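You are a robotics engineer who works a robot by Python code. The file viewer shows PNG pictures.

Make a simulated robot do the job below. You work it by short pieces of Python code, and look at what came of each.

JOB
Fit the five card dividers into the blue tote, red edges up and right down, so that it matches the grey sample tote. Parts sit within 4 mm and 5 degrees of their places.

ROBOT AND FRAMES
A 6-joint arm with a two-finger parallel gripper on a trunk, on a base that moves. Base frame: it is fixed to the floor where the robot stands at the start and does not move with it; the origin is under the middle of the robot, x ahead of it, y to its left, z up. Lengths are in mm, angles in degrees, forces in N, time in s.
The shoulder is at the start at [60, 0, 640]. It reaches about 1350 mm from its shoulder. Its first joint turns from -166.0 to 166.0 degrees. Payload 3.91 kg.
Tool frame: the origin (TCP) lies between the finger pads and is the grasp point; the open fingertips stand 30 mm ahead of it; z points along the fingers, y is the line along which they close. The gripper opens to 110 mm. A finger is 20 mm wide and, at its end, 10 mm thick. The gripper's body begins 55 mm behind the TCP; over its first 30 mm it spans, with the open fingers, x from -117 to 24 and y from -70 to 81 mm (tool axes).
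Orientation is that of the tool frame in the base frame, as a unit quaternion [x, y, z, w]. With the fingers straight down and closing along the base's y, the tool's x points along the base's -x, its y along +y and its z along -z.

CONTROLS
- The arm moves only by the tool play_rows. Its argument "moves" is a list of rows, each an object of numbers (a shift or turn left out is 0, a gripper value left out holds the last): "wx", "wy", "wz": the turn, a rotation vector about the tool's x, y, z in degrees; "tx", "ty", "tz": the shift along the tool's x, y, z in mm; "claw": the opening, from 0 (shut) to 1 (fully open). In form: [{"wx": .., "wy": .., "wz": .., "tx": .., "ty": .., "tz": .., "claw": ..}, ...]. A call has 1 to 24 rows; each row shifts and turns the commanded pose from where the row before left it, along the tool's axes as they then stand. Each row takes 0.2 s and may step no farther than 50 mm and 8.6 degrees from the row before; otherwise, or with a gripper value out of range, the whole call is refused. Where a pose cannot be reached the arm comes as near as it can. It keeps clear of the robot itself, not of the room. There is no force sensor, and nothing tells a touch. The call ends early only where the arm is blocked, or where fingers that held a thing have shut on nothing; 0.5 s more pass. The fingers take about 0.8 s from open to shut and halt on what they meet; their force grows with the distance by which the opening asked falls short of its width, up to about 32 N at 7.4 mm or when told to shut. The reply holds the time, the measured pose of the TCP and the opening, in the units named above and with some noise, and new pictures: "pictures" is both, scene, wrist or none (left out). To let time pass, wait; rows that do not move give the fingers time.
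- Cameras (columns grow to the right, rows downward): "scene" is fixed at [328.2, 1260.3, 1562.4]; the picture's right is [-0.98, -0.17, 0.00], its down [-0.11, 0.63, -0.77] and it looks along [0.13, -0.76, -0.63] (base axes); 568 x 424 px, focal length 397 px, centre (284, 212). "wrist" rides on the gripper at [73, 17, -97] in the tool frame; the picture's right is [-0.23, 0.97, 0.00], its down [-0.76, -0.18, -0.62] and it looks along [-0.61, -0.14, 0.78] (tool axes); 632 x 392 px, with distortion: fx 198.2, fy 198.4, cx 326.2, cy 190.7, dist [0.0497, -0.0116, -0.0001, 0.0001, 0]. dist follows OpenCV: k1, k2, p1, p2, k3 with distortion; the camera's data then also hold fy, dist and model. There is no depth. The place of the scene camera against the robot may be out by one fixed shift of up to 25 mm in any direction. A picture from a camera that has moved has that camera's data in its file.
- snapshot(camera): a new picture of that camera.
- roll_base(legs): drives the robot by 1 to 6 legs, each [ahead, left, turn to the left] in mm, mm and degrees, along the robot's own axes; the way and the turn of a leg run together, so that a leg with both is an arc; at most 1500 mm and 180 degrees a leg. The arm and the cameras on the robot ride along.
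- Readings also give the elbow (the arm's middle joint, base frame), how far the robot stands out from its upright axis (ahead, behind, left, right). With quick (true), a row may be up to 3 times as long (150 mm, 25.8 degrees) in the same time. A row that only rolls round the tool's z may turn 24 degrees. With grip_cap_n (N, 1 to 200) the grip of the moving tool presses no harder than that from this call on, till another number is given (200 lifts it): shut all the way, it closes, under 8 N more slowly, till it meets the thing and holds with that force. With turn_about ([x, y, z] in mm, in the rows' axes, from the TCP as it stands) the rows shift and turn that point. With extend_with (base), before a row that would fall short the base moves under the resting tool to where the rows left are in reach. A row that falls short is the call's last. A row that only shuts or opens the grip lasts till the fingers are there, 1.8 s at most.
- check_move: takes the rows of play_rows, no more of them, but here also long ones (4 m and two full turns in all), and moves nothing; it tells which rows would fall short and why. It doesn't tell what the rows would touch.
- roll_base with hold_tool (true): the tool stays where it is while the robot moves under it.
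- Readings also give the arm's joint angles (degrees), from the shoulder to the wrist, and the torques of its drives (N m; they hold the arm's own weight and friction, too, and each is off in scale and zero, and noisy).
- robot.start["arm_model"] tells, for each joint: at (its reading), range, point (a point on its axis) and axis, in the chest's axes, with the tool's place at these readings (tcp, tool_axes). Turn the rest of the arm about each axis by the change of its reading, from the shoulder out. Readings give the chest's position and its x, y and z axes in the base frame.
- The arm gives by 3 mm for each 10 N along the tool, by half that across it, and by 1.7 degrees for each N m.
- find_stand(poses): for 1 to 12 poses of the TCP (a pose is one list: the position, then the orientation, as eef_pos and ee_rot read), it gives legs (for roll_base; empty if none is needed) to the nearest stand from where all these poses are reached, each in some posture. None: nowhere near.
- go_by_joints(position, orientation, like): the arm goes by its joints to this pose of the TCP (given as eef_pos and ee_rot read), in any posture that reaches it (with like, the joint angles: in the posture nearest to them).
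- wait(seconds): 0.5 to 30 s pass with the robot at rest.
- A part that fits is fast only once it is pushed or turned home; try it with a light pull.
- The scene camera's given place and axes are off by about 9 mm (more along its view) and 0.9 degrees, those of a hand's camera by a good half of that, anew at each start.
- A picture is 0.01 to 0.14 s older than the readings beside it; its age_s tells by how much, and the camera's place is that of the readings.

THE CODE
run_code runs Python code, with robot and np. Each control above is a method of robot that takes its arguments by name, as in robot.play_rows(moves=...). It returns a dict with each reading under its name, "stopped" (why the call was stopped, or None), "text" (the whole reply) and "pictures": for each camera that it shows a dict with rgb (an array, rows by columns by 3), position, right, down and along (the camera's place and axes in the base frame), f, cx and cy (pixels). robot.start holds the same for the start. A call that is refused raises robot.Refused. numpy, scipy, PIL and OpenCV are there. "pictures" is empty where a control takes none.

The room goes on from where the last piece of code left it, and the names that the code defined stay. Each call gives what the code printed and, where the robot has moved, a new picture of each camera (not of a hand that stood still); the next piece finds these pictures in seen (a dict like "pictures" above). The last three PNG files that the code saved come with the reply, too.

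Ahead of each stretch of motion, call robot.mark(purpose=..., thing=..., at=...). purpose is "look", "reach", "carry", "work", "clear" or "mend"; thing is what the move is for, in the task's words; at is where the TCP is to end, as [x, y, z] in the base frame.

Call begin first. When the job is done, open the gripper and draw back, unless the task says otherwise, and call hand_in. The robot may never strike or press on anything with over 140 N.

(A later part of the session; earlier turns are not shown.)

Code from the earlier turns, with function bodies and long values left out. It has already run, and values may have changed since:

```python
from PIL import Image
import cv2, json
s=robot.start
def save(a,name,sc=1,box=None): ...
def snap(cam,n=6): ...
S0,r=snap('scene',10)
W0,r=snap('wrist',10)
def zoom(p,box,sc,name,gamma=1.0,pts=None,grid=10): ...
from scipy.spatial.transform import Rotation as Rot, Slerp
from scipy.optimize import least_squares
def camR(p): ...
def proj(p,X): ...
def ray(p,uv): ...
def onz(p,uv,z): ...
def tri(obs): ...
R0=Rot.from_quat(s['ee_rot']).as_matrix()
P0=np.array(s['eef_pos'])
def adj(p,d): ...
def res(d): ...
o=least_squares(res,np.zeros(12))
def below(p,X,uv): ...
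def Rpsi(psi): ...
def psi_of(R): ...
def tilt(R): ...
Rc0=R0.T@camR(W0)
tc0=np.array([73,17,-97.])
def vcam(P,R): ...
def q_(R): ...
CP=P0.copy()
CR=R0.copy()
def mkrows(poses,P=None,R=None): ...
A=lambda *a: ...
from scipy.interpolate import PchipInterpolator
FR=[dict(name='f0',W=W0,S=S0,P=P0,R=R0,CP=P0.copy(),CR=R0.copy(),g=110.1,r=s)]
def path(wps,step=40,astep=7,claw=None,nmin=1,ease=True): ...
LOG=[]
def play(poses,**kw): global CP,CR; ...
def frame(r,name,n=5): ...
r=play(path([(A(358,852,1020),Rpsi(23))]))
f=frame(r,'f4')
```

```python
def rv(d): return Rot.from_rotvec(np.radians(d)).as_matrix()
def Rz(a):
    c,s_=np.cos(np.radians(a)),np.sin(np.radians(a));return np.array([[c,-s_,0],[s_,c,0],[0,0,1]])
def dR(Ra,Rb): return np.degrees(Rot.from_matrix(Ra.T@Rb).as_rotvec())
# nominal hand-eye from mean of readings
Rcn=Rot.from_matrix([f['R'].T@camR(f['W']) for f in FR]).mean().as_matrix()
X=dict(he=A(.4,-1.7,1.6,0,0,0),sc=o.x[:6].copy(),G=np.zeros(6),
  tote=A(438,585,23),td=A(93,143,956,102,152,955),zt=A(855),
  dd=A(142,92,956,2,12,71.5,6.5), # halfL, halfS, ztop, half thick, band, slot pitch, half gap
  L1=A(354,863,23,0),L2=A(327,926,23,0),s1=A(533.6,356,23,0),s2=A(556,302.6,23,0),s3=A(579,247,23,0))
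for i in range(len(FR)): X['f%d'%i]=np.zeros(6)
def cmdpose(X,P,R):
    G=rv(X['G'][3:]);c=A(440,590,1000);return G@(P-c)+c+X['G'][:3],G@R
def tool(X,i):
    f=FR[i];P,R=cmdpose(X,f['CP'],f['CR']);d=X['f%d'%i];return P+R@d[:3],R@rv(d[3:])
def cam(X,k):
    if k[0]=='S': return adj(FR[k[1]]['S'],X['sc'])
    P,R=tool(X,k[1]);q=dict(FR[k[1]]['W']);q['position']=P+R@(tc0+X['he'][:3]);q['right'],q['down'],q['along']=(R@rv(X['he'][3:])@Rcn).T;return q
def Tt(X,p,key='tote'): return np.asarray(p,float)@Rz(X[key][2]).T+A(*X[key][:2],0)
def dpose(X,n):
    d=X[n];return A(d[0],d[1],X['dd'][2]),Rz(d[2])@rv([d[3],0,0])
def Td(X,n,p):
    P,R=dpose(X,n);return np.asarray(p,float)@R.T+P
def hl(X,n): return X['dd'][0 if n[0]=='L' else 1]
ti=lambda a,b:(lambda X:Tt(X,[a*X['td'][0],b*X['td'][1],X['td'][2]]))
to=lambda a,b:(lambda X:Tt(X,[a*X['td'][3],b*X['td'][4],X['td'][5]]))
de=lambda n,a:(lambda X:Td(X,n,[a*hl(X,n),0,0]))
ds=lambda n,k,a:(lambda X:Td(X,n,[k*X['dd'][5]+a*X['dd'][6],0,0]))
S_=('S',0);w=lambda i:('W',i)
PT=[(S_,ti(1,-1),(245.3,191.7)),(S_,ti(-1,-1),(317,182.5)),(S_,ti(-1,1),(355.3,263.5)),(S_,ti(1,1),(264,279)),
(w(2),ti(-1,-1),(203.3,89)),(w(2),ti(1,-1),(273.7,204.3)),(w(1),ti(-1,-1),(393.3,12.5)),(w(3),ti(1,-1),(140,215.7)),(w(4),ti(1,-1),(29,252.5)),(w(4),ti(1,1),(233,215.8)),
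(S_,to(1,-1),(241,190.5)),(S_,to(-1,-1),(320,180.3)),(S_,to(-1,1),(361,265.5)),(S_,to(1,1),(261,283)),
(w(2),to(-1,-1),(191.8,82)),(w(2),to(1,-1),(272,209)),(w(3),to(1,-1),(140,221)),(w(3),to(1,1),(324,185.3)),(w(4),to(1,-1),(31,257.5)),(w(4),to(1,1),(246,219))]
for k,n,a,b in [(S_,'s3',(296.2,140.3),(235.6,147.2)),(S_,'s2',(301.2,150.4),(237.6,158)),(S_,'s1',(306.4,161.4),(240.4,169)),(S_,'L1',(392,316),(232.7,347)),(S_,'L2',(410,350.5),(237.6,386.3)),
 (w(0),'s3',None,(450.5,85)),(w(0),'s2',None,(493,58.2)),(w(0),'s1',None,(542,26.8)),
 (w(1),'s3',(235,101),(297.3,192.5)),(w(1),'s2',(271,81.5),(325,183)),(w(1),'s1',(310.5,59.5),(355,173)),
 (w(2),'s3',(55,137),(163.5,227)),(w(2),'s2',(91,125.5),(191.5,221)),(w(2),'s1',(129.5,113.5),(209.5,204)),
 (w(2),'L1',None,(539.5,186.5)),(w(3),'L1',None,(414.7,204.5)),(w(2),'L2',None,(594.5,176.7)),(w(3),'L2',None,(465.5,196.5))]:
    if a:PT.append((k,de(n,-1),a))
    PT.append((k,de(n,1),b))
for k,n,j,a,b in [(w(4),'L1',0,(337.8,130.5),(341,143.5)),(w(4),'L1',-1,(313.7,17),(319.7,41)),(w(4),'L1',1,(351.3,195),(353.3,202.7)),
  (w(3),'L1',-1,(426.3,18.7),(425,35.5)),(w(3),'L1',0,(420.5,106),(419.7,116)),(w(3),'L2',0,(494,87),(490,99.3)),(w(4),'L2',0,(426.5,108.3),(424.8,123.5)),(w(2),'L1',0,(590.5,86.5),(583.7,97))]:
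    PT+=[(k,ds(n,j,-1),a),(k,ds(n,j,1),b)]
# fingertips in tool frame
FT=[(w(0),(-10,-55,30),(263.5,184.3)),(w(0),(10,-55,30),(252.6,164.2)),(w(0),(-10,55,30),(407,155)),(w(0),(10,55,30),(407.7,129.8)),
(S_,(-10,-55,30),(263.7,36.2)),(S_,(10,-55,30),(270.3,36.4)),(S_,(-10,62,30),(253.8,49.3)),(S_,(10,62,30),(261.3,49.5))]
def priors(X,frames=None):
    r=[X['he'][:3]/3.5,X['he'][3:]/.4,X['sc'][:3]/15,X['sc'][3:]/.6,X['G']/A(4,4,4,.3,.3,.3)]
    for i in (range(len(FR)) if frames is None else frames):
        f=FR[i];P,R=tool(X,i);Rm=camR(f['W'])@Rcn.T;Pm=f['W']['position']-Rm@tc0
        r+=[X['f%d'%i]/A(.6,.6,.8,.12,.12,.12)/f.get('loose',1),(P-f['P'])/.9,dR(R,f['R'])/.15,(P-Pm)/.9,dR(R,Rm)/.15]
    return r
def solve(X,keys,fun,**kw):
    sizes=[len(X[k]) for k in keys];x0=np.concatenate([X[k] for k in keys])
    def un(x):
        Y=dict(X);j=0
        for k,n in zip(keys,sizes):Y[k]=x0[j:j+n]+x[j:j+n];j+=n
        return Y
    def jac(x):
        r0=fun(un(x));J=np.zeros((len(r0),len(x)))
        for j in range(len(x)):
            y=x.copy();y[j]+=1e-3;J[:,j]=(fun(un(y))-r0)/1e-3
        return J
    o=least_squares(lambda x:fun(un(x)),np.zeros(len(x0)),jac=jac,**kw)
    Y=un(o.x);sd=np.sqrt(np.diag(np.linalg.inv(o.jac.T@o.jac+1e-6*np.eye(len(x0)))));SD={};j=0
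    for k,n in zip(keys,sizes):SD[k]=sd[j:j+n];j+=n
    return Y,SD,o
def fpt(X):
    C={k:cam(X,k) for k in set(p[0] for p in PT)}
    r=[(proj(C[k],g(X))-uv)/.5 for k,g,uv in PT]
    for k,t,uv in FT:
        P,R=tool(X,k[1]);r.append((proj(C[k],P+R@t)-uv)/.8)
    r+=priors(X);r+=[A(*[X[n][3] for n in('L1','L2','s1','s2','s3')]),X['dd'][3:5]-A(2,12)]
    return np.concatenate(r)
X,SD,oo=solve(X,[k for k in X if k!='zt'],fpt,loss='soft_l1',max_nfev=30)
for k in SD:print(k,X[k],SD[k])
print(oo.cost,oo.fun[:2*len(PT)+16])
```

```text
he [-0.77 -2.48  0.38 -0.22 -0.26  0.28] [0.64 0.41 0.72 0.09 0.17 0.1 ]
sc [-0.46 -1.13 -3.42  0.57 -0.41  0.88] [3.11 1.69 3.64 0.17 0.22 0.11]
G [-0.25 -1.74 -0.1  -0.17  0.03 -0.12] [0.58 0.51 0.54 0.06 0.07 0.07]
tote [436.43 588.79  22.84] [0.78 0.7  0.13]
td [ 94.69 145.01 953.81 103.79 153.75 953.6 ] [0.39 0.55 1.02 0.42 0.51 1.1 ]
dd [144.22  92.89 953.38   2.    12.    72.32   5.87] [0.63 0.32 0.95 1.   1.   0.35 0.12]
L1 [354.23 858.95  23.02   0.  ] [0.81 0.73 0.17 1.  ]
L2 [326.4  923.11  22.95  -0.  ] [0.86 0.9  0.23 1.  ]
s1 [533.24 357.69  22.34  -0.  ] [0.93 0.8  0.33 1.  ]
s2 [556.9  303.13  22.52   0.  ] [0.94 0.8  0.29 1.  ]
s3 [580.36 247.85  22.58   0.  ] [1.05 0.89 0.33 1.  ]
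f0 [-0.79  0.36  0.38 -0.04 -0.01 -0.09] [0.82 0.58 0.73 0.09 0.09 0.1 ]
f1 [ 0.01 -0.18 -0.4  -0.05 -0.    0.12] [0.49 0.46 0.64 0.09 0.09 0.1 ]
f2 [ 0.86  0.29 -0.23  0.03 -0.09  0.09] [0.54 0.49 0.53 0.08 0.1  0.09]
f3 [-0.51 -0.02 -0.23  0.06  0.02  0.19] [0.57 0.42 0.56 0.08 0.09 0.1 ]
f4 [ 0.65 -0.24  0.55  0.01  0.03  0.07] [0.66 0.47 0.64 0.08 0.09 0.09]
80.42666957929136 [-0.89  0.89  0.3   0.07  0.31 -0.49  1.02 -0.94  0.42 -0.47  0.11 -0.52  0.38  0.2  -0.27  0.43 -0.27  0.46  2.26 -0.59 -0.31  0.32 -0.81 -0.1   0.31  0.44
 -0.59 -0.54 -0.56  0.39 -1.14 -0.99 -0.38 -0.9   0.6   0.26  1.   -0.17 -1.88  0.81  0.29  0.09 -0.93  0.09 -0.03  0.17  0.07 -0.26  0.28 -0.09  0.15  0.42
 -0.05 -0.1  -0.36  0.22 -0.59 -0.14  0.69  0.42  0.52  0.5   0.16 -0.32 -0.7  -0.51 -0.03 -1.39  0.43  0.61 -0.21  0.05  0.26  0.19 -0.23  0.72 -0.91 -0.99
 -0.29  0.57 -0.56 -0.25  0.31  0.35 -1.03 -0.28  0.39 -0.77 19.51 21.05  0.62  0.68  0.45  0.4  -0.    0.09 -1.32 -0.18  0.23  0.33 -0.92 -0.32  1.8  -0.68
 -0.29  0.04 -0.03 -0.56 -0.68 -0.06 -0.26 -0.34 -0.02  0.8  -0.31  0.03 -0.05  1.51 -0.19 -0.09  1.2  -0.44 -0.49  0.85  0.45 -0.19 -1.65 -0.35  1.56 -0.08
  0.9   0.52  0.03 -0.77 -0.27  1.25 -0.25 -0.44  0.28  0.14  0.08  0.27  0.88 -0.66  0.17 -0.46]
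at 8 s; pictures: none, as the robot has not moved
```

```python
from scipy.ndimage import map_coordinates
PT=[p for p in PT if p[2]!=(209.5,204)]
X['zt']=A(854,858);X['dh']=A(97,3,48,31.5,.2) # height, slot half width, slot depth, short slot pos, red extra
X['lip']=A(8,4);X['bias']=A(0,0)
NAMES=['L1','L2','s1','s2','s3']
STATE={i:{**{n:n for n in NAMES},'tote':'tote'} for i in range(len(FR))}  # per frame: which pose key each thing has
def opose(X,key,i):
    d=X[key]
    if key[0]=='H':  # held: pose in tool frame; divider x = tool -x, y = tool y, z up = -tool z
        P,R=tool(X,i);R=R@np.diag([-1.,1,-1]);return P+R@d[:3],R@rv(d[3:])
    if len(d)==6: return d[:3],Rz(d[5])@rv([d[3],d[4],0])
    return dpose(X,key)
def boxes(X,i):
    B=[]
    def add(tag,P,R,lo,hi): B.append((tag,P,R,A(*lo),A(*hi)))
    tk=STATE[i]['tote'];P=A(*X[tk][:2],0);R=Rz(X[tk][2]);a,b,z,ao,bo,zo=X['td'];zt,zf=X['zt'];lh,wt=X['lip']
    add('floor',P,R,(-a,-b,zt),(a,b,zf))
    for sg in(1,-1):
        m=lambda u,v:sorted([sg*u,sg*v])
        u=m(a,a+wt);add('wall',P,R,(u[0],-b-wt,zt),(u[1],b+wt,z))
        u=m(b,b+wt);add('wall',P,R,(-a,u[0],zt),(a,u[1],z))
        u=m(a+wt,ao);add('lip',P,R,(u[0],-bo,zo-lh),(u[1],bo,zo))
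        u=m(b+wt,bo);add('lip',P,R,(-a-wt,u[0],zo-lh),(a+wt,u[1],zo))
    t,band,pitch,gap=X['dd'][3:];H,sw,sd,sp,ex=X['dh']
    for n in NAMES:
        P,R=opose(X,STATE[i][n],i);h=hl(X,n)
        if n[0]=='L':
            add(n,P,R,(-h,-t,-H),(h,t,-sd))
            for j in range(4):
                x0=(j-2)*pitch;x1=x0+pitch
                add(n,P,R,(-h if j==0 else x0+sw,-t,-sd),(h if j==3 else x1-sw,t,-3))
                add(n+'r',P,R,(-h if j==0 else x0+gap,-t-ex,-band),(h if j==3 else x1-gap,t+ex,0))
        else:
            add(n,P,R,(-h,-t,-H+sd),(h,t,-3));add(n+'r',P,R,(-h,-t-ex,-band),(h,t+ex,0))
            for x0,x1 in((-h,-sp-sw),(-sp+sw,sp-sw),(sp+sw,h)): add(n,P,R,(x0,-t,-H),(x1,t,-H+sd))
    P,R=tool(X,i);g=FR[i]['g']/2
    add('fin',P,R,(-12,g-1.5,-60),(12,g+19,32));add('fin',P,R,(-12,-g-19,-60),(12,-g+1.5,32));add('fin',P,R,(-30,-75,-200),(27,80,-53))
    return B
def rays(p,uv):
    x0=(uv[:,0]+.5-p['cx'])/p['f'];y0=(uv[:,1]+.5-p['cy'])/p.get('fy',p['f']);x,y=x0,y0
    if 'dist' in p:
        k1,k2,p1,p2,k3=p['dist']
        for i in range(25):
            r2=x*x+y*y;d=1+k1*r2+k2*r2**2;x,y=(x0-2*p1*x*y-p2*(r2+2*x*x))/d,(y0-p1*(r2+2*y*y)-2*p2*x*y)/d
    v=np.c_[x,y,np.ones(len(x))]@camR(p).T;return v/np.linalg.norm(v,axis=1)[:,None]
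def cast(p,uv,B):
    D=rays(p,uv);best=np.full(len(D),1e9);ids=np.full(len(D),-1);tags=sorted(set(b[0] for b in B))
    for tag,P,R,lo,hi in B:
        o_=R.T@(p['position']-P);d=D@R;d[np.abs(d)<1e-9]=1e-9
        t1=(lo-o_)/d;t2=(hi-o_)/d;tn=np.minimum(t1,t2);tf=np.maximum(t1,t2).min(1);ax=tn.argmax(1);tn=tn.max(1)
        m=(tn<tf)&(tn>0)&(tn<best-1e-4);best[m]=tn[m];ids[m]=-5 if tag=='fin' else tags.index(tag)*3+ax[m]
    return ids,best
MASK={}
def measure(X,k,rng=2.0,clear=2.2,sp=3,only=None,minc=9):
    p=cam(X,k);B=boxes(X,k[1]);img=p['rgbf'];Hh,Ww=img.shape[:2];bi=[];fr=[];dr=[];pt=[]
    for j,(tag,P,R,lo,hi) in enumerate(B):
        if tag=='fin' or (only and not any(tag.startswith(o_) for o_ in only)):continue
        for ax in range(3):
            o1,o2=[q for q in range(3) if q!=ax]
            for c1 in(0,1):
                for c2 in(0,1):
                    e=np.zeros((2,3));e[:,o1]=c1;e[:,o2]=c2;e[1,ax]=1;E=(lo+e*(hi-lo))@R.T+P
                    v=E-p['position'];v/=np.linalg.norm(v,axis=1)[:,None];n=int(np.arccos(min(1,v[0]@v[1]))*p['f']/sp)
                    if n<1:continue
                    q=e[0]+(e[1]-e[0])*((np.arange(n)+.5)/n)[:,None];fr.append(q);bi+=[j]*n;pt.append((lo+q*(hi-lo))@R.T+P);dr+=[R[:,ax]]*n
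    bi=np.array(bi);fr=np.vstack(fr);pt=np.vstack(pt);dr=np.array(dr)
    c=(pt-p['position'])@camR(p);uv=proj(p,pt)
    m=(c[:,2]>10)&(np.hypot(c[:,0],c[:,1])<1.7*c[:,2])&(uv[:,0]>4)&(uv[:,1]>4)&(uv[:,0]<Ww-5)&(uv[:,1]<Hh-5)
    if k[0]=='W': m&=~((uv[:,0]>125)&(uv[:,1]>250-(uv[:,0]-170)*.158))
    if k in MASK: m&=MASK[k](uv)
    bi,fr,pt,dr,uv=bi[m],fr[m],pt[m],dr[m],uv[m]
    tg=proj(p,pt+.2*dr)-uv;tg/=np.linalg.norm(tg,axis=1)[:,None];nr=np.c_[-tg[:,1],tg[:,0]]
    ia,da=cast(p,uv+.05*nr,B);ib,db=cast(p,uv-.05*nr,B);dist=np.linalg.norm(pt-p['position'],axis=1)
    m=(ia!=ib)&(ia!=-5)&(ib!=-5)&(np.minimum(abs(da-dist),abs(db-dist))<1.0)
    for tt in(-1.5,1.5):
        for cc in(clear/2,clear): m&=(cast(p,uv+cc*nr+tt*tg,B)[0]==ia)&(cast(p,uv-cc*nr+tt*tg,B)[0]==ib)
    bi,fr,uv,tg,nr=bi[m],fr[m],uv[m],tg[m],nr[m]
    ts=np.arange(-rng-1,rng+1.01,.1);lum=img@A(.299,.587,.114)
    def prof(ch):
        return np.mean([map_coordinates(ch,(uv[:,None,:]+ts[None,:,None]*nr[:,None,:]+a*tg[:,None,:])[...,::-1].transpose(2,0,1),order=3,mode='nearest') for a in(-1,0,1)],0)
    Y=prof(lum);U=prof(img[...,2]-lum);V=prof(img[...,0]-lum);gr=lambda Z:Z[:,14:]-Z[:,:-14]
    g=np.sqrt(gr(Y)**2+.3*gr(U)**2+.3*gr(V)**2);tt=ts[7:-7];j=g.argmax(1);ar=np.arange(len(j))
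    m=(j>1)&(j<len(tt)-2)&(g[ar,j]>minc);j=np.clip(j,1,len(tt)-2)
    off=tt[j]+.1*.5*(g[ar,j-1]-g[ar,j+1])/(g[ar,j-1]-2*g[ar,j]+g[ar,j+1]-1e-9)
    con=gr(Y)[ar,j]/(Y[ar,j]+Y[ar,j+14]+1)
    return dict(k=k,bi=bi[m],fr=fr[m],uv=(uv+off[:,None]*nr)[m],nr=nr[m],con=con[m],tag=np.array([B[b][0] for b in bi[m]]))
def eres(X,M):
    k=M['k'];B=boxes(X,k[1]);P,R,lo,hi=[np.array([b[j] for b in B])[M['bi']] for j in(1,2,3,4)]
    pt=np.einsum('nij,nj->ni',R,lo+M['fr']*(hi-lo))+P
    return ((proj(cam(X,k),pt)-M['uv'])*M['nr']).sum(1)+X['bias'][0 if k[0]=='W' else 1]*M['con']
def rob(r): return np.sign(r)*np.sqrt(2*np.log1p(r*r/2))
def show(X,k,box,sc,name,M=None,gamma=.7):
    p=cam(X,k);B=boxes(X,k[1]);zoom(p,box,sc,name,gamma,grid=10 if sc>4 else 20);a=np.array(Image.open(name))
    h,w_=a.shape[:2];yy,xx=np.mgrid[0:h:2,0:w_:2];uv=np.c_[(xx.ravel()-.5)/sc+box[0]-.5,(yy.ravel()-.5)/sc+box[1]-.5]
    ids=cast(p,uv,B)[0].reshape(xx.shape);e=np.zeros(ids.shape,bool);e[:-1]|=ids[1:]!=ids[:-1];e[:,:-1]|=ids[:,1:]!=ids[:,:-1]
    a[::2,::2][e]=(0,255,0)
    if M is not None:
        for q,r_ in zip(M['uv'],eres(X,M)): cv2.circle(a,(int((q[0]-box[0]+.5)*sc),int((q[1]-box[1]+.5)*sc)),1,(255,255,0) if abs(r_)<.5 else (255,0,255),-1)
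    Image.fromarray(a).save(name)
def shape_pri(X): return [A(*[X[n][3] for n in NAMES])/1,(X['dd'][3:5]-A(2,12))/2,(X['dh']-A(97,3,48,31.5,.2))/A(5,1,5,1,.1),(X['lip']-A(8,4))/2,X['bias']/1,(X['zt']-A(854,858))/5]
def ftres(X,sg=.8):
    r=[]
    for k,t,uv in FT:
        P,R=tool(X,k[1]);r.append((proj(cam(X,k),P+R@t)-uv)/sg)
    return r
def fall(X): return np.concatenate([.5*rob(eres(X,M)/.2) for M in MS]+priors(X)+shape_pri(X)+ftres(X))
import time
KS=[S_]+[w(i) for i in range(5)]
t0=time.time()
for it in range(3):
    MS=[measure(X,k,rng=2 if it==0 else 1.2) for k in KS]
    X,SD,oo=solve(X,list(X),fall,max_nfev=8)
    print(time.time()-t0,[(len(M['bi']),round(float(np.median(abs(eres(X,M)))),3)) for M in MS])
for k in SD:print(k,X[k],SD[k])
show(X,w(2),(0,0,632,260),3,'a.png',MS[3]);show(X,w(3),(0,0,632,260),3,'b.png',MS[4]);show(X,S_,(220,130,420,424),5,'c.png',MS[0])
```

```text
3.289006471633911 [(425, 0.087), (102, 0.068), (319, 0.164), (578, 0.132), (571, 0.106), (402, 0.112)]
6.219464302062988 [(323, 0.087), (116, 0.074), (178, 0.114), (504, 0.086), (458, 0.09), (354, 0.085)]
9.369206190109253 [(326, 0.079), (115, 0.075), (183, 0.084), (386, 0.084), (448, 0.087), (354, 0.087)]
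he [-0.94 -2.5   0.06 -0.27 -0.17  0.31] [0.42 0.32 0.59 0.05 0.06 0.06]
sc [ 0.42 -2.17 -0.23  0.69 -0.3   0.89] [1.71 0.99 1.61 0.07 0.1  0.08]
G [-0.26 -1.6  -0.02 -0.14  0.01 -0.1 ] [0.41 0.4  0.46 0.05 0.07 0.05]
tote [435.71 588.87  22.91] [0.5  0.42 0.07]
td [ 95.08 145.51 955.44 103.74 154.37 954.56] [0.12 0.16 0.69 0.14 0.17 0.7 ]
zt [848.4 851.5] [0.84 0.8 ]
dd [144.4   93.59 954.02   1.39  14.08  72.54   6.17] [0.3  0.33 0.71 0.08 0.12 0.2  0.17]
L1 [354.12 858.99  22.94   0.1 ] [0.61 0.53 0.07 0.09]
L2 [326.65 923.61  22.91   0.06] [0.63 0.59 0.07 0.07]
s1 [532.69 357.97  22.89   0.02] [0.63 0.51 0.13 0.19]
s2 [556.   302.75  22.88  -0.03] [0.67 0.53 0.11 0.16]
s3 [579.95 247.74  22.92   0.03] [0.73 0.55 0.11 0.18]
f0 [-0.81  0.4   0.06 -0.08 -0.01 -0.11] [0.48 0.44 0.6  0.07 0.08 0.07]
f1 [ 0.23 -0.02 -0.39 -0.07  0.04  0.18] [0.41 0.37 0.48 0.06 0.07 0.06]
f2 [ 0.69  0.35 -0.39  0.06 -0.06  0.1 ] [0.32 0.32 0.4  0.05 0.07 0.05]
f3 [-0.21 -0.15  0.16  0.07 -0.04  0.16] [0.35 0.33 0.43 0.05 0.07 0.05]
f4 [ 0.39 -0.28  0.7   0.03  0.07  0.06] [0.41 0.38 0.48 0.06 0.07 0.05]
dh [100.63   2.23  47.95  31.54   0.16] [0.29 0.19 5.   0.65 0.08]
lip [9.52 3.43] [0.53 0.12]
bias [-0.99 -0.65] [0.13 0.18]
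at 8 s; pictures: a.png, b.png, c.png
```

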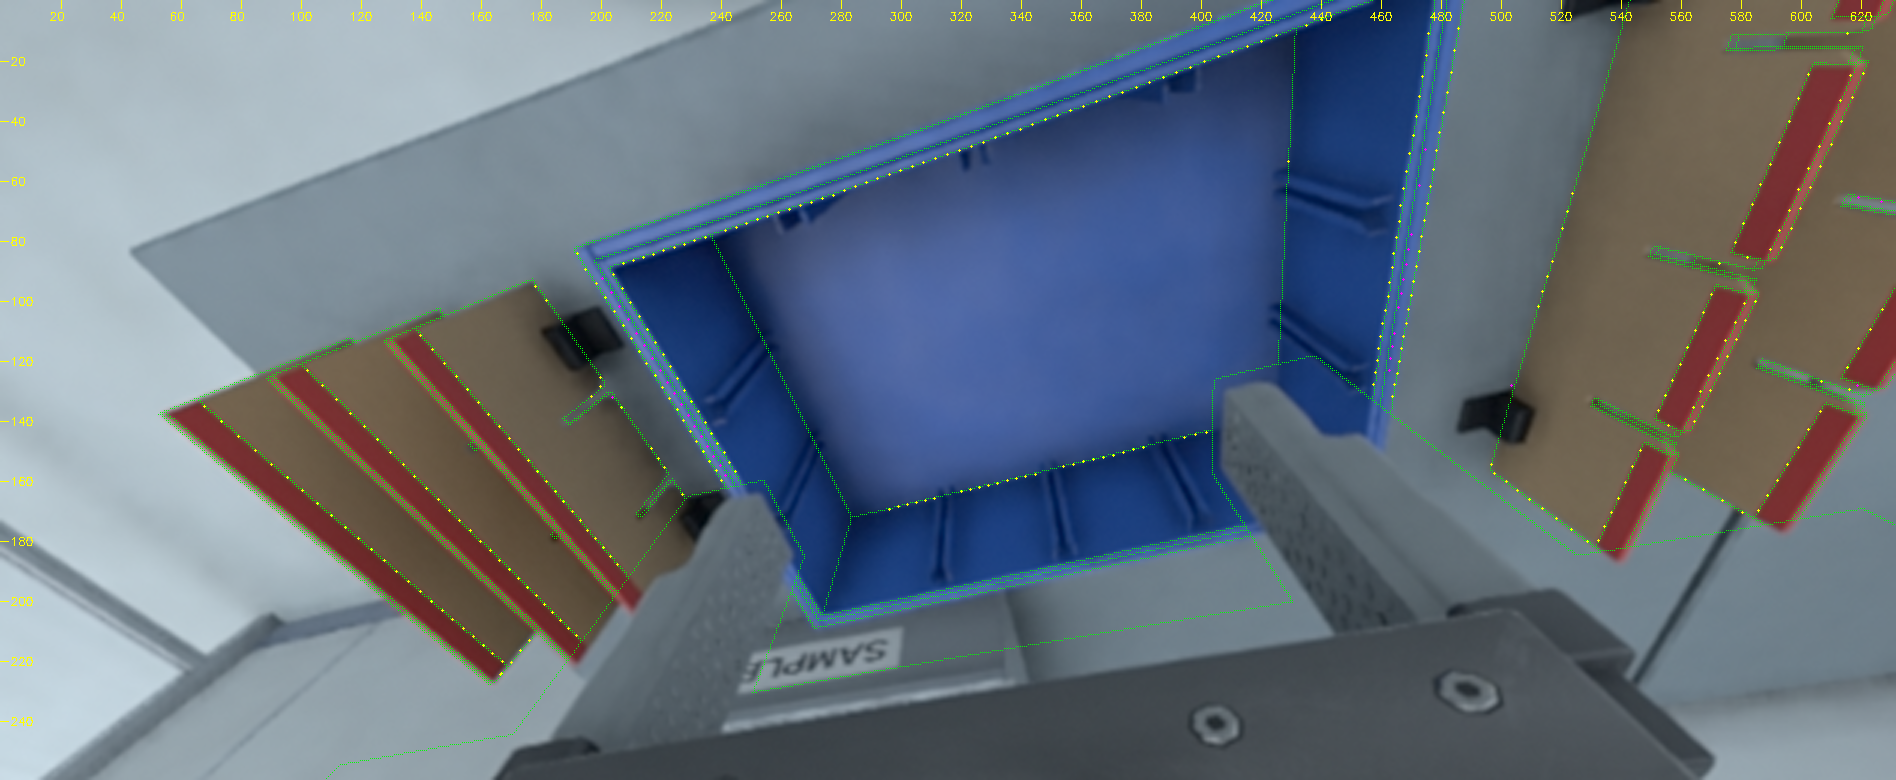

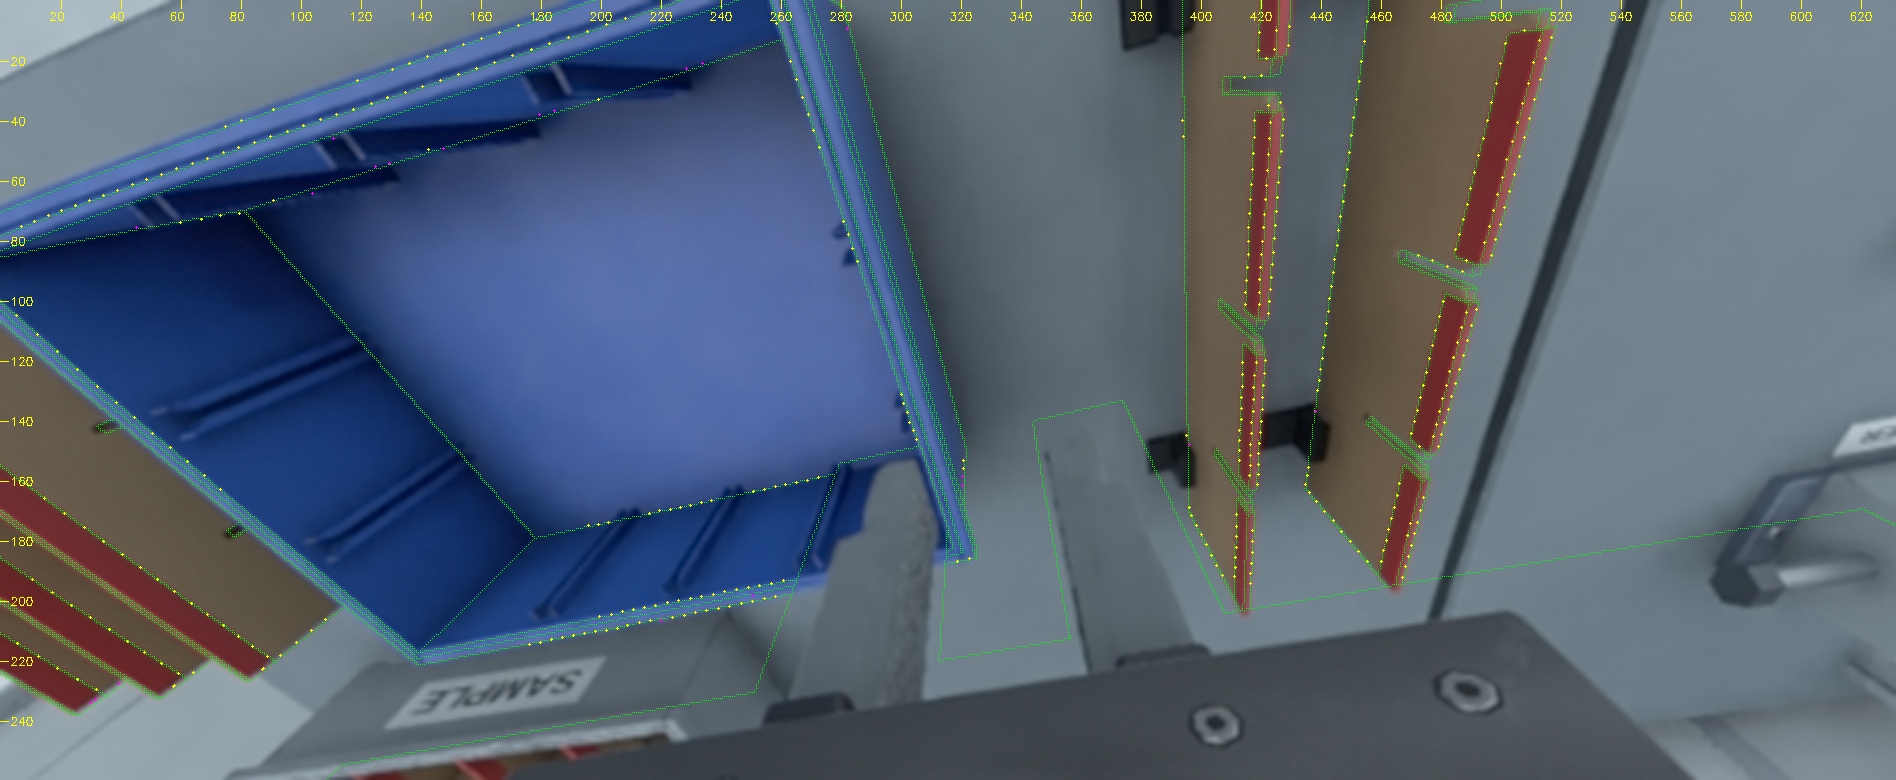

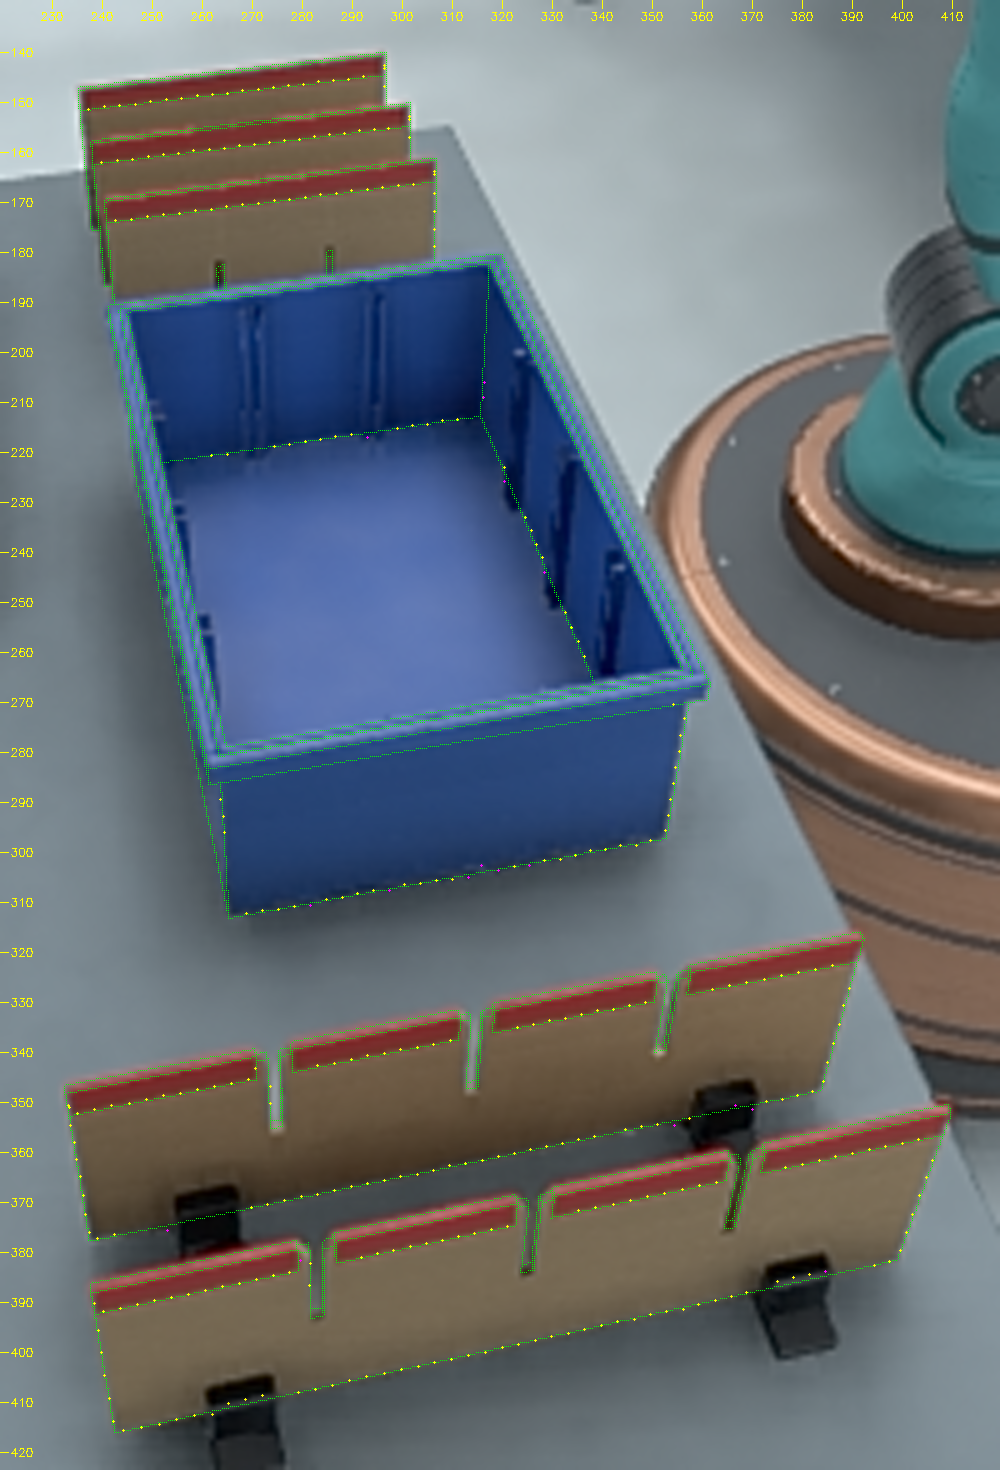

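```python
def tocmd(P,R):
    G=rv(X['G'][3:]);c=A(440,590,1000);return G.T@(P-c-X['G'][:3])+c,G.T@R
d=X['L1'];Rg=Rpsi(22.9)
robot.mark(purpose='reach',thing='first long card divider',at=[float(d[0]),float(d[1]),945])
ps=path([tocmd(A(d[0],d[1],992),Rg),tocmd(A(d[0],d[1],945),Rg)],step=22)
r=play(ps+[(ps[-1][0],ps[-1][1],0.0)])
f=frame(r,'L1 grip');zoom(f['W'],(0,0,632,270),3,'a.png',.7,grid=20)
```

```text
t 10.3 cmd [353.93 860.58 945.66] meas-cmd(tool) [ 1.92 -1.12 -1.14] rot [-0.01  0.15  0.27] grip 2.4 tq [1.6, -55.27, 1.2, -20.93, 0.33, -0.1, -0.33]
L1 grip 5 cam in cmd tool [ 71.92  17.44 -96.98] [-0.12  0.13  0.26] in meas tool [ 70.34  18.25 -95.65]
at 10 s; pictures: scene, wrist, a.png
```

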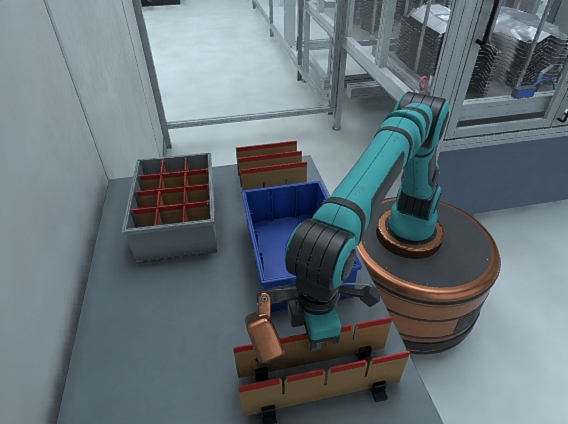

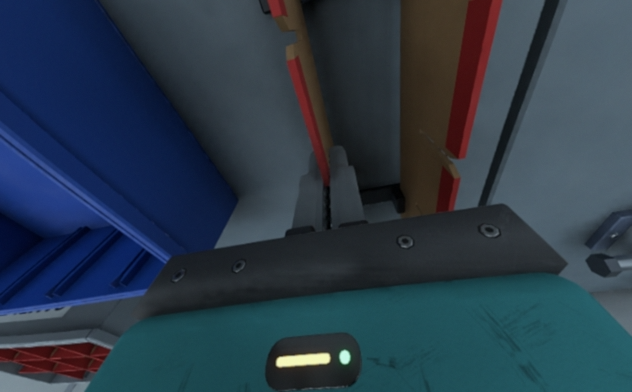

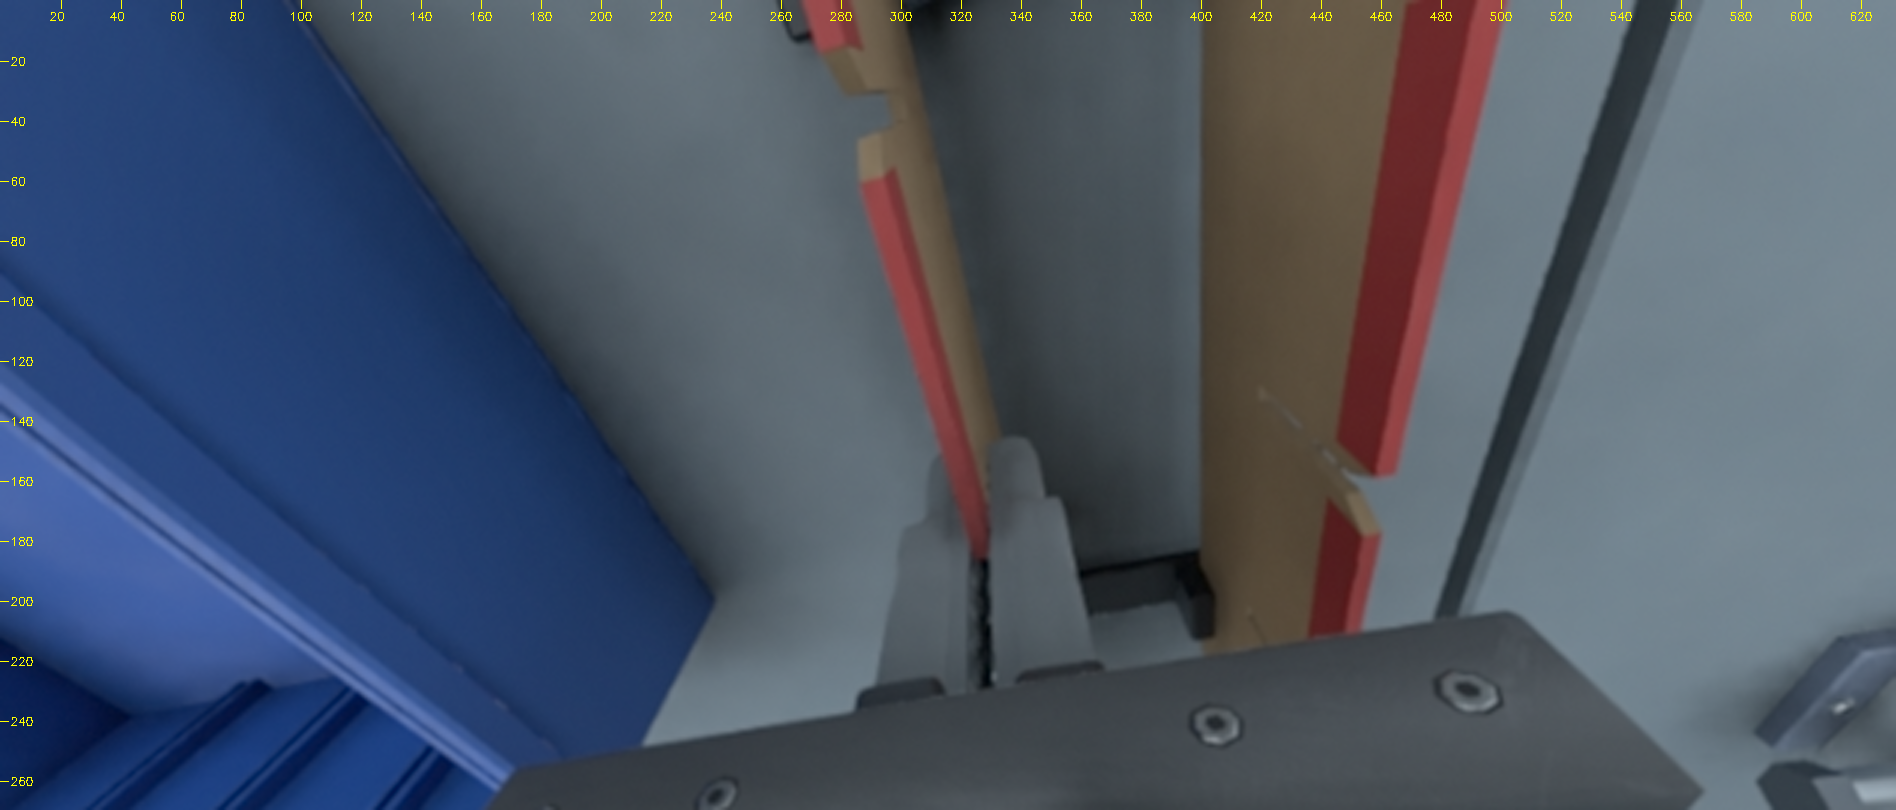

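```python
_boxes=boxes
def boxes(X,i):
    B=_boxes(X,i);P,R=B[-1][1:3]
    B[-1]=('fin',P,R,A(-30,-75,-200),A(23,80,-56))
    B.append(('fin',P,R,A(-150,-80,-320),A(130,85,-80)));B.append(('fin',P,R,A(-135,-45,-100),A(-60,60,-45)))
    f=FR[i]
    if 'fa' not in f:
        Wp=f['CP']+f['CR']@A(0,0,-205);E=A(*f['r']['elbow']);x=E-Wp;l=np.linalg.norm(x);x/=l;y=np.cross([0,0,1],x);y/=np.linalg.norm(y)
        f['fa']=('fin',Wp,np.c_[x,y,np.cross(x,y)],A(0,-75,-70),A(l+60,75,110))
    B.append(f['fa']);return B
MD={k:M for k,M in zip(KS,MS)}
TIES=[]
def held_pri(X):
    r=[]
    for k in X:
        if k[0]=='H': r.append((X[k]-A(0,0,9,0,0,0))/A(3,.15,3,.15,.7,.15))
    for t in TIES: r.append(t(X))
    return r
def newframe(**st):
    i=len(FR)-1;STATE[i]={**STATE[i-1],**st};X['f%d'%i]=np.zeros(6);return i
def fit_local(i,keys=(),rngs=(3,2,1.2,1.2),cams='WS'):
    global X
    ks=[(c,i) for c in cams]
    for rg in rngs:
        for k in ks: MD[k]=measure(X,k,rng=rg,clear=max(2.2,rg))
        sg=.2 if rg<1.5 else .5
        X,sd,oo=solve(X,['f%d'%i]+list(keys),lambda X:np.concatenate([.5*rob(eres(X,MD[k])/sg) for k in ks]+priors(X,[i])+held_pri(X)),max_nfev=10)
    print([(k,len(MD[k]['bi']),round(float(np.median(abs(eres(X,MD[k])))),3)) for k in ks])
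    for k in sd:print(k,X[k],sd[k])
def fit_all(n=2,skip=(),verbose=True):
    global X,SD
    keys=[k for k in X if k not in skip];off=np.cumsum([0]+[len(X[k]) for k in keys]);N=off[-1]
    glob=['he','sc','G','td','zt','dd','dh','lip','bias']
    for it in range(n):
        for k in MD: MD[k]=measure(X,k,rng=1.2)
        for gn in range(3):
            H=1e-4*np.eye(N);g=np.zeros(N)
            terms=[(lambda X,M=M:eres(X,M)/.2,glob+['f%d'%k[1]]+list(STATE[k[1]].values()),.25 if k[0]=='W' or k[1]==0 else .12) for k,M in MD.items() if len(M['bi'])]
            terms.append((lambda X:np.concatenate(priors(X)+shape_pri(X)+ftres(X)+held_pri(X)),keys,None))
            for fun,ks,wt in terms:
                r0=fun(X);J=np.zeros((len(r0),N))
                for k in set(ks)&set(keys):
                    for j in range(len(X[k])):
                        Y=dict(X);Y[k]=X[k].copy();Y[k][j]+=1e-3;J[:,off[keys.index(k)]+j]=(fun(Y)-r0)/1e-3
                ww=np.ones(len(r0)) if wt is None else wt/(1+r0*r0/2)
                H+=J.T@(J*ww[:,None]);g+=J.T@(ww*r0)
            dx=-np.linalg.solve(H,g);X={**X,**{k:X[k]+dx[off[j]:off[j+1]] for j,k in enumerate(keys)}}
    sd=np.sqrt(np.diag(np.linalg.inv(H)));SD={k:sd[off[j]:off[j+1]] for j,k in enumerate(keys)}
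    print([(k[0]+str(k[1]),len(M['bi']),round(float(np.median(abs(eres(X,M)))),2)) for k,M in MD.items()])
    if verbose:
        for k in SD:
            if k[0]!='f' or int(k[1:])>len(FR)-4: print(k,X[k],SD[k])
X['HL1']=A(0,0,9,0,0,0);i=newframe(L1='HL1')
def tie(hk,n,i):
    def t(X):
        P,R=opose(X,hk,i);P2,R2=dpose(X,n);return np.r_[R2.T@(P-P2)/A(.2,1.5,.3),dR(R2,R)/A(1,.1,.5)]
    return t
TIES.append(tie('HL1','L1',i))
fit_local(i,['HL1']);t0=time.time();fit_all();print(time.time()-t0)
show(X,w(i),(0,0,632,320),3,'a.png',MD[w(i)]);show(X,('S',i),(220,130,420,424),5,'c.png',MD['S',i])
```

```text
[(('W', 5), 327, 0.101), (('S', 5), 143, 0.063)]
f5 [-0.02  0.88 -1.02 -0.27  0.07  0.1 ] [0.14 0.06 0.06 0.04 0.04 0.03]
HL1 [-0.04 -0.1   8.21 -0.04 -0.05  0.08] [0.24 0.07 0.25 0.06 0.1  0.06]
[('S0', 355, 0.09), ('W0', 115, 0.07), ('W1', 161, 0.08), ('W2', 382, 0.08), ('W3', 462, 0.1), ('W4', 329, 0.08), ('W5', 335, 0.07), ('S5', 143, 0.07)]
he [-0.98 -2.51 -0.19 -0.32 -0.13  0.29] [0.4  0.18 0.57 0.04 0.05 0.05]
sc [ 0.1  -2.39 -4.3   0.55 -0.34  0.86] [1.43 0.8  1.38 0.06 0.08 0.07]
G [-0.44 -1.5   0.13 -0.14  0.04 -0.12] [0.37 0.36 0.41 0.05 0.06 0.05]
tote [435.46 588.97  22.94] [0.47 0.33 0.06]
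td [ 95.44 145.3  955.95 103.95 154.25 954.89] [0.14 0.14 0.65 0.15 0.14 0.65]
zt [847.69 851.24] [0.73 0.76]
dd [143.55  93.55 954.26   1.45  13.97  72.2    6.1 ] [0.25 0.3  0.66 0.06 0.08 0.18 0.11]
L1 [353.84 858.95  22.94   0.01] [0.53 0.41 0.06 0.08]
L2 [326.52 923.56  22.89  -0.01] [0.54 0.46 0.06 0.06]
s1 [532.62 358.54  22.98  -0.  ] [0.6  0.43 0.12 0.19]
s2 [555.97 303.36  22.93   0.01] [0.64 0.45 0.11 0.15]
s3 [579.53 248.19  22.91   0.14] [0.67 0.47 0.1  0.17]
f3 [-0.68 -0.36  0.4   0.13  0.    0.1 ] [0.31 0.29 0.37 0.05 0.06 0.05]
f4 [ 0.42 -0.44  0.82  0.16  0.05  0.07] [0.34 0.31 0.4  0.05 0.06 0.05]
dh [100.19   2.31  48.03  31.95   0.12] [0.26 0.15 4.99 0.58 0.06]
lip [9.35 2.56] [0.1  0.07]
bias [-0.82 -0.16] [0.11 0.13]
HL1 [-0.12 -0.05  8.29 -0.   -0.06  0.08] [0.49 0.13 0.65 0.08 0.11 0.08]
f5 [ 0.12  0.58 -0.92 -0.19  0.05  0.11] [0.35 0.33 0.41 0.06 0.06 0.05]
4.609504222869873
at 10 s; pictures: a.png, c.png
```

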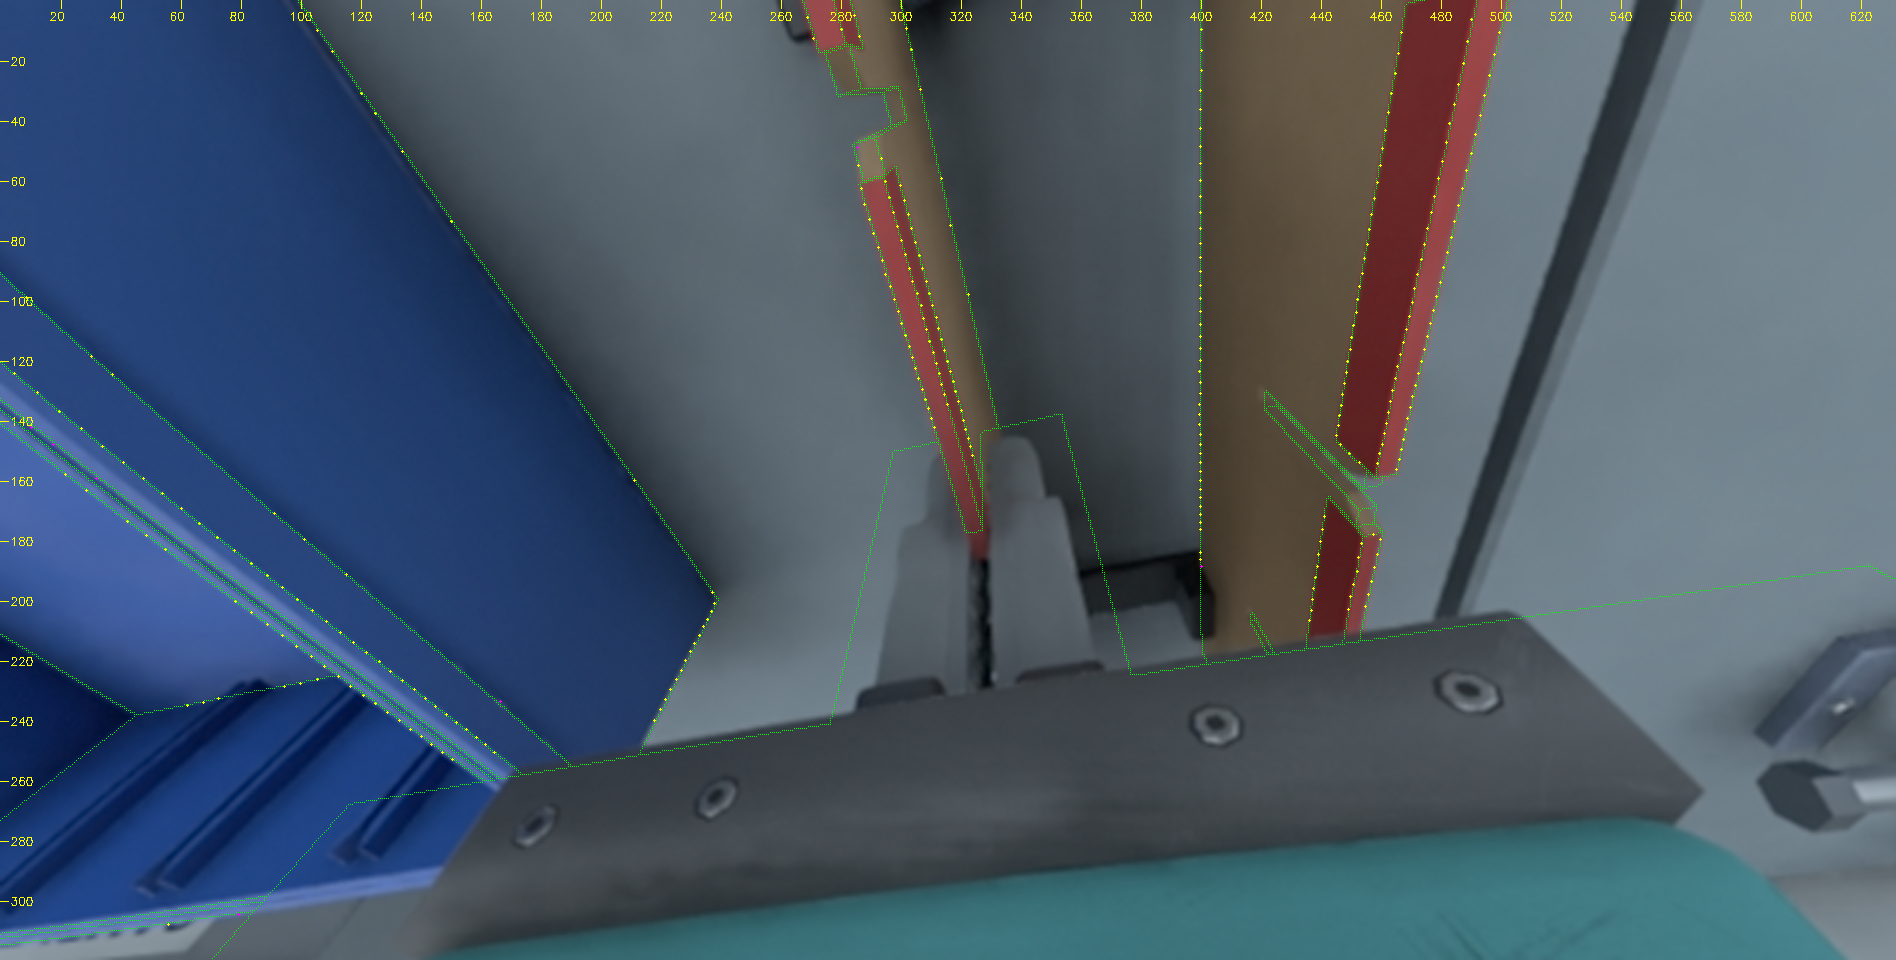

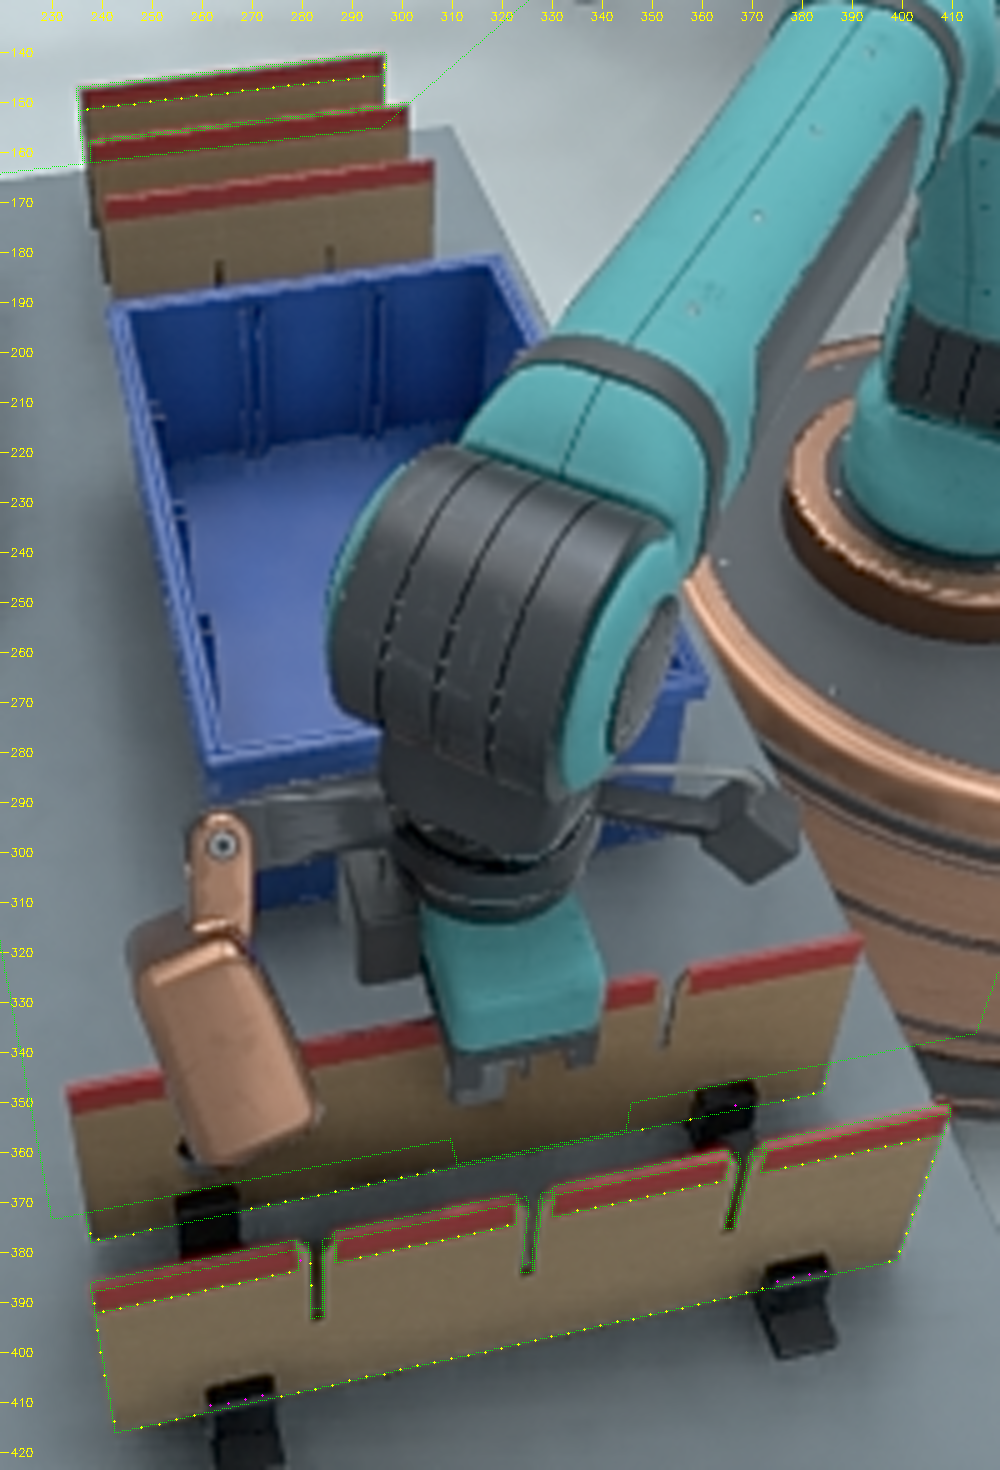

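```python
def boxes(X,i):
    B=_boxes(X,i);P,R=B[-1][1:3]
    B[-1]=('fin',P,R,A(-45,-75,-140),A(23,80,-56))
    B.append(('fin',P,R,A(-58,-58,-270),A(58,58,-125)));B.append(('fin',P,R,A(-125,0,-165),A(-45,90,-50)));B.append(('fin',P,R,A(0,-10,-150),A(105,45,-85)))
    f=FR[i]
    if 'fb' not in f:
        Wp=f['CP']+f['CR']@A(0,0,-205);E=A(*f['r']['elbow']);x=E-Wp;l=np.linalg.norm(x);x/=l;y=np.cross([0,0,1],x);y/=np.linalg.norm(y)
        f['fb']=('fin',Wp,np.c_[x,y,np.cross(x,y)],A(0,-58,-55),A(l+60,58,95))
    B.append(f['fb']);return B
def ontote(k,uv,ax,val):
    p=cam(X,k);R=Rz(X['tote'][2]);o_=R.T@(p['position']-A(*X['tote'][:2],0));d=R.T@ray(p,uv);return o_+d*(val-o_[ax])/d[ax]
for uv in[(460,65.5),(458.7,77),(452.5,121.5),(451.5,129.7)]:print(ontote(w(2),uv,1,141.5))
for k,uv in[(2,(236,132.5)),(2,(239.5,140)),(3,(52.7,136.7)),(3,(62.3,144.7)),(3,(103.3,179.7)),(3,(110.3,185.5))]:print(ontote(w(k),uv,1,-141.5))
for uv in[(177,29.7),(186.3,25.7),(108.3,50.7),(118,47.3),(47.3,71),(55.7,68.7)]:print(ontote(w(3),uv,0,-91.5))
print(tool(X,5)[0])
```

```text
[-37.65 141.5  948.6 ]
[-26.25 141.5  949.19]
[ 26.52 141.5  948.8 ]
[ 37.88 141.5  949.  ]
[ -36.93 -141.5   947.56]
[ -26.71 -141.5   949.82]
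[ -37.62 -141.5   950.19]
[ -26.98 -141.5   949.9 ]
[  26.57 -141.5   949.86]
[  37.01 -141.5   949.71]
[-91.5   65.95 947.95]
[-91.5   78.24 952.69]
[-91.5   -2.24 953.  ]
[-91.5    9.61 954.38]
[-91.5  -74.16 952.08]
[-91.5  -67.7  949.09]
[353.67 859.62 946.13]
at 10 s; pictures: none, as the robot has not moved
```

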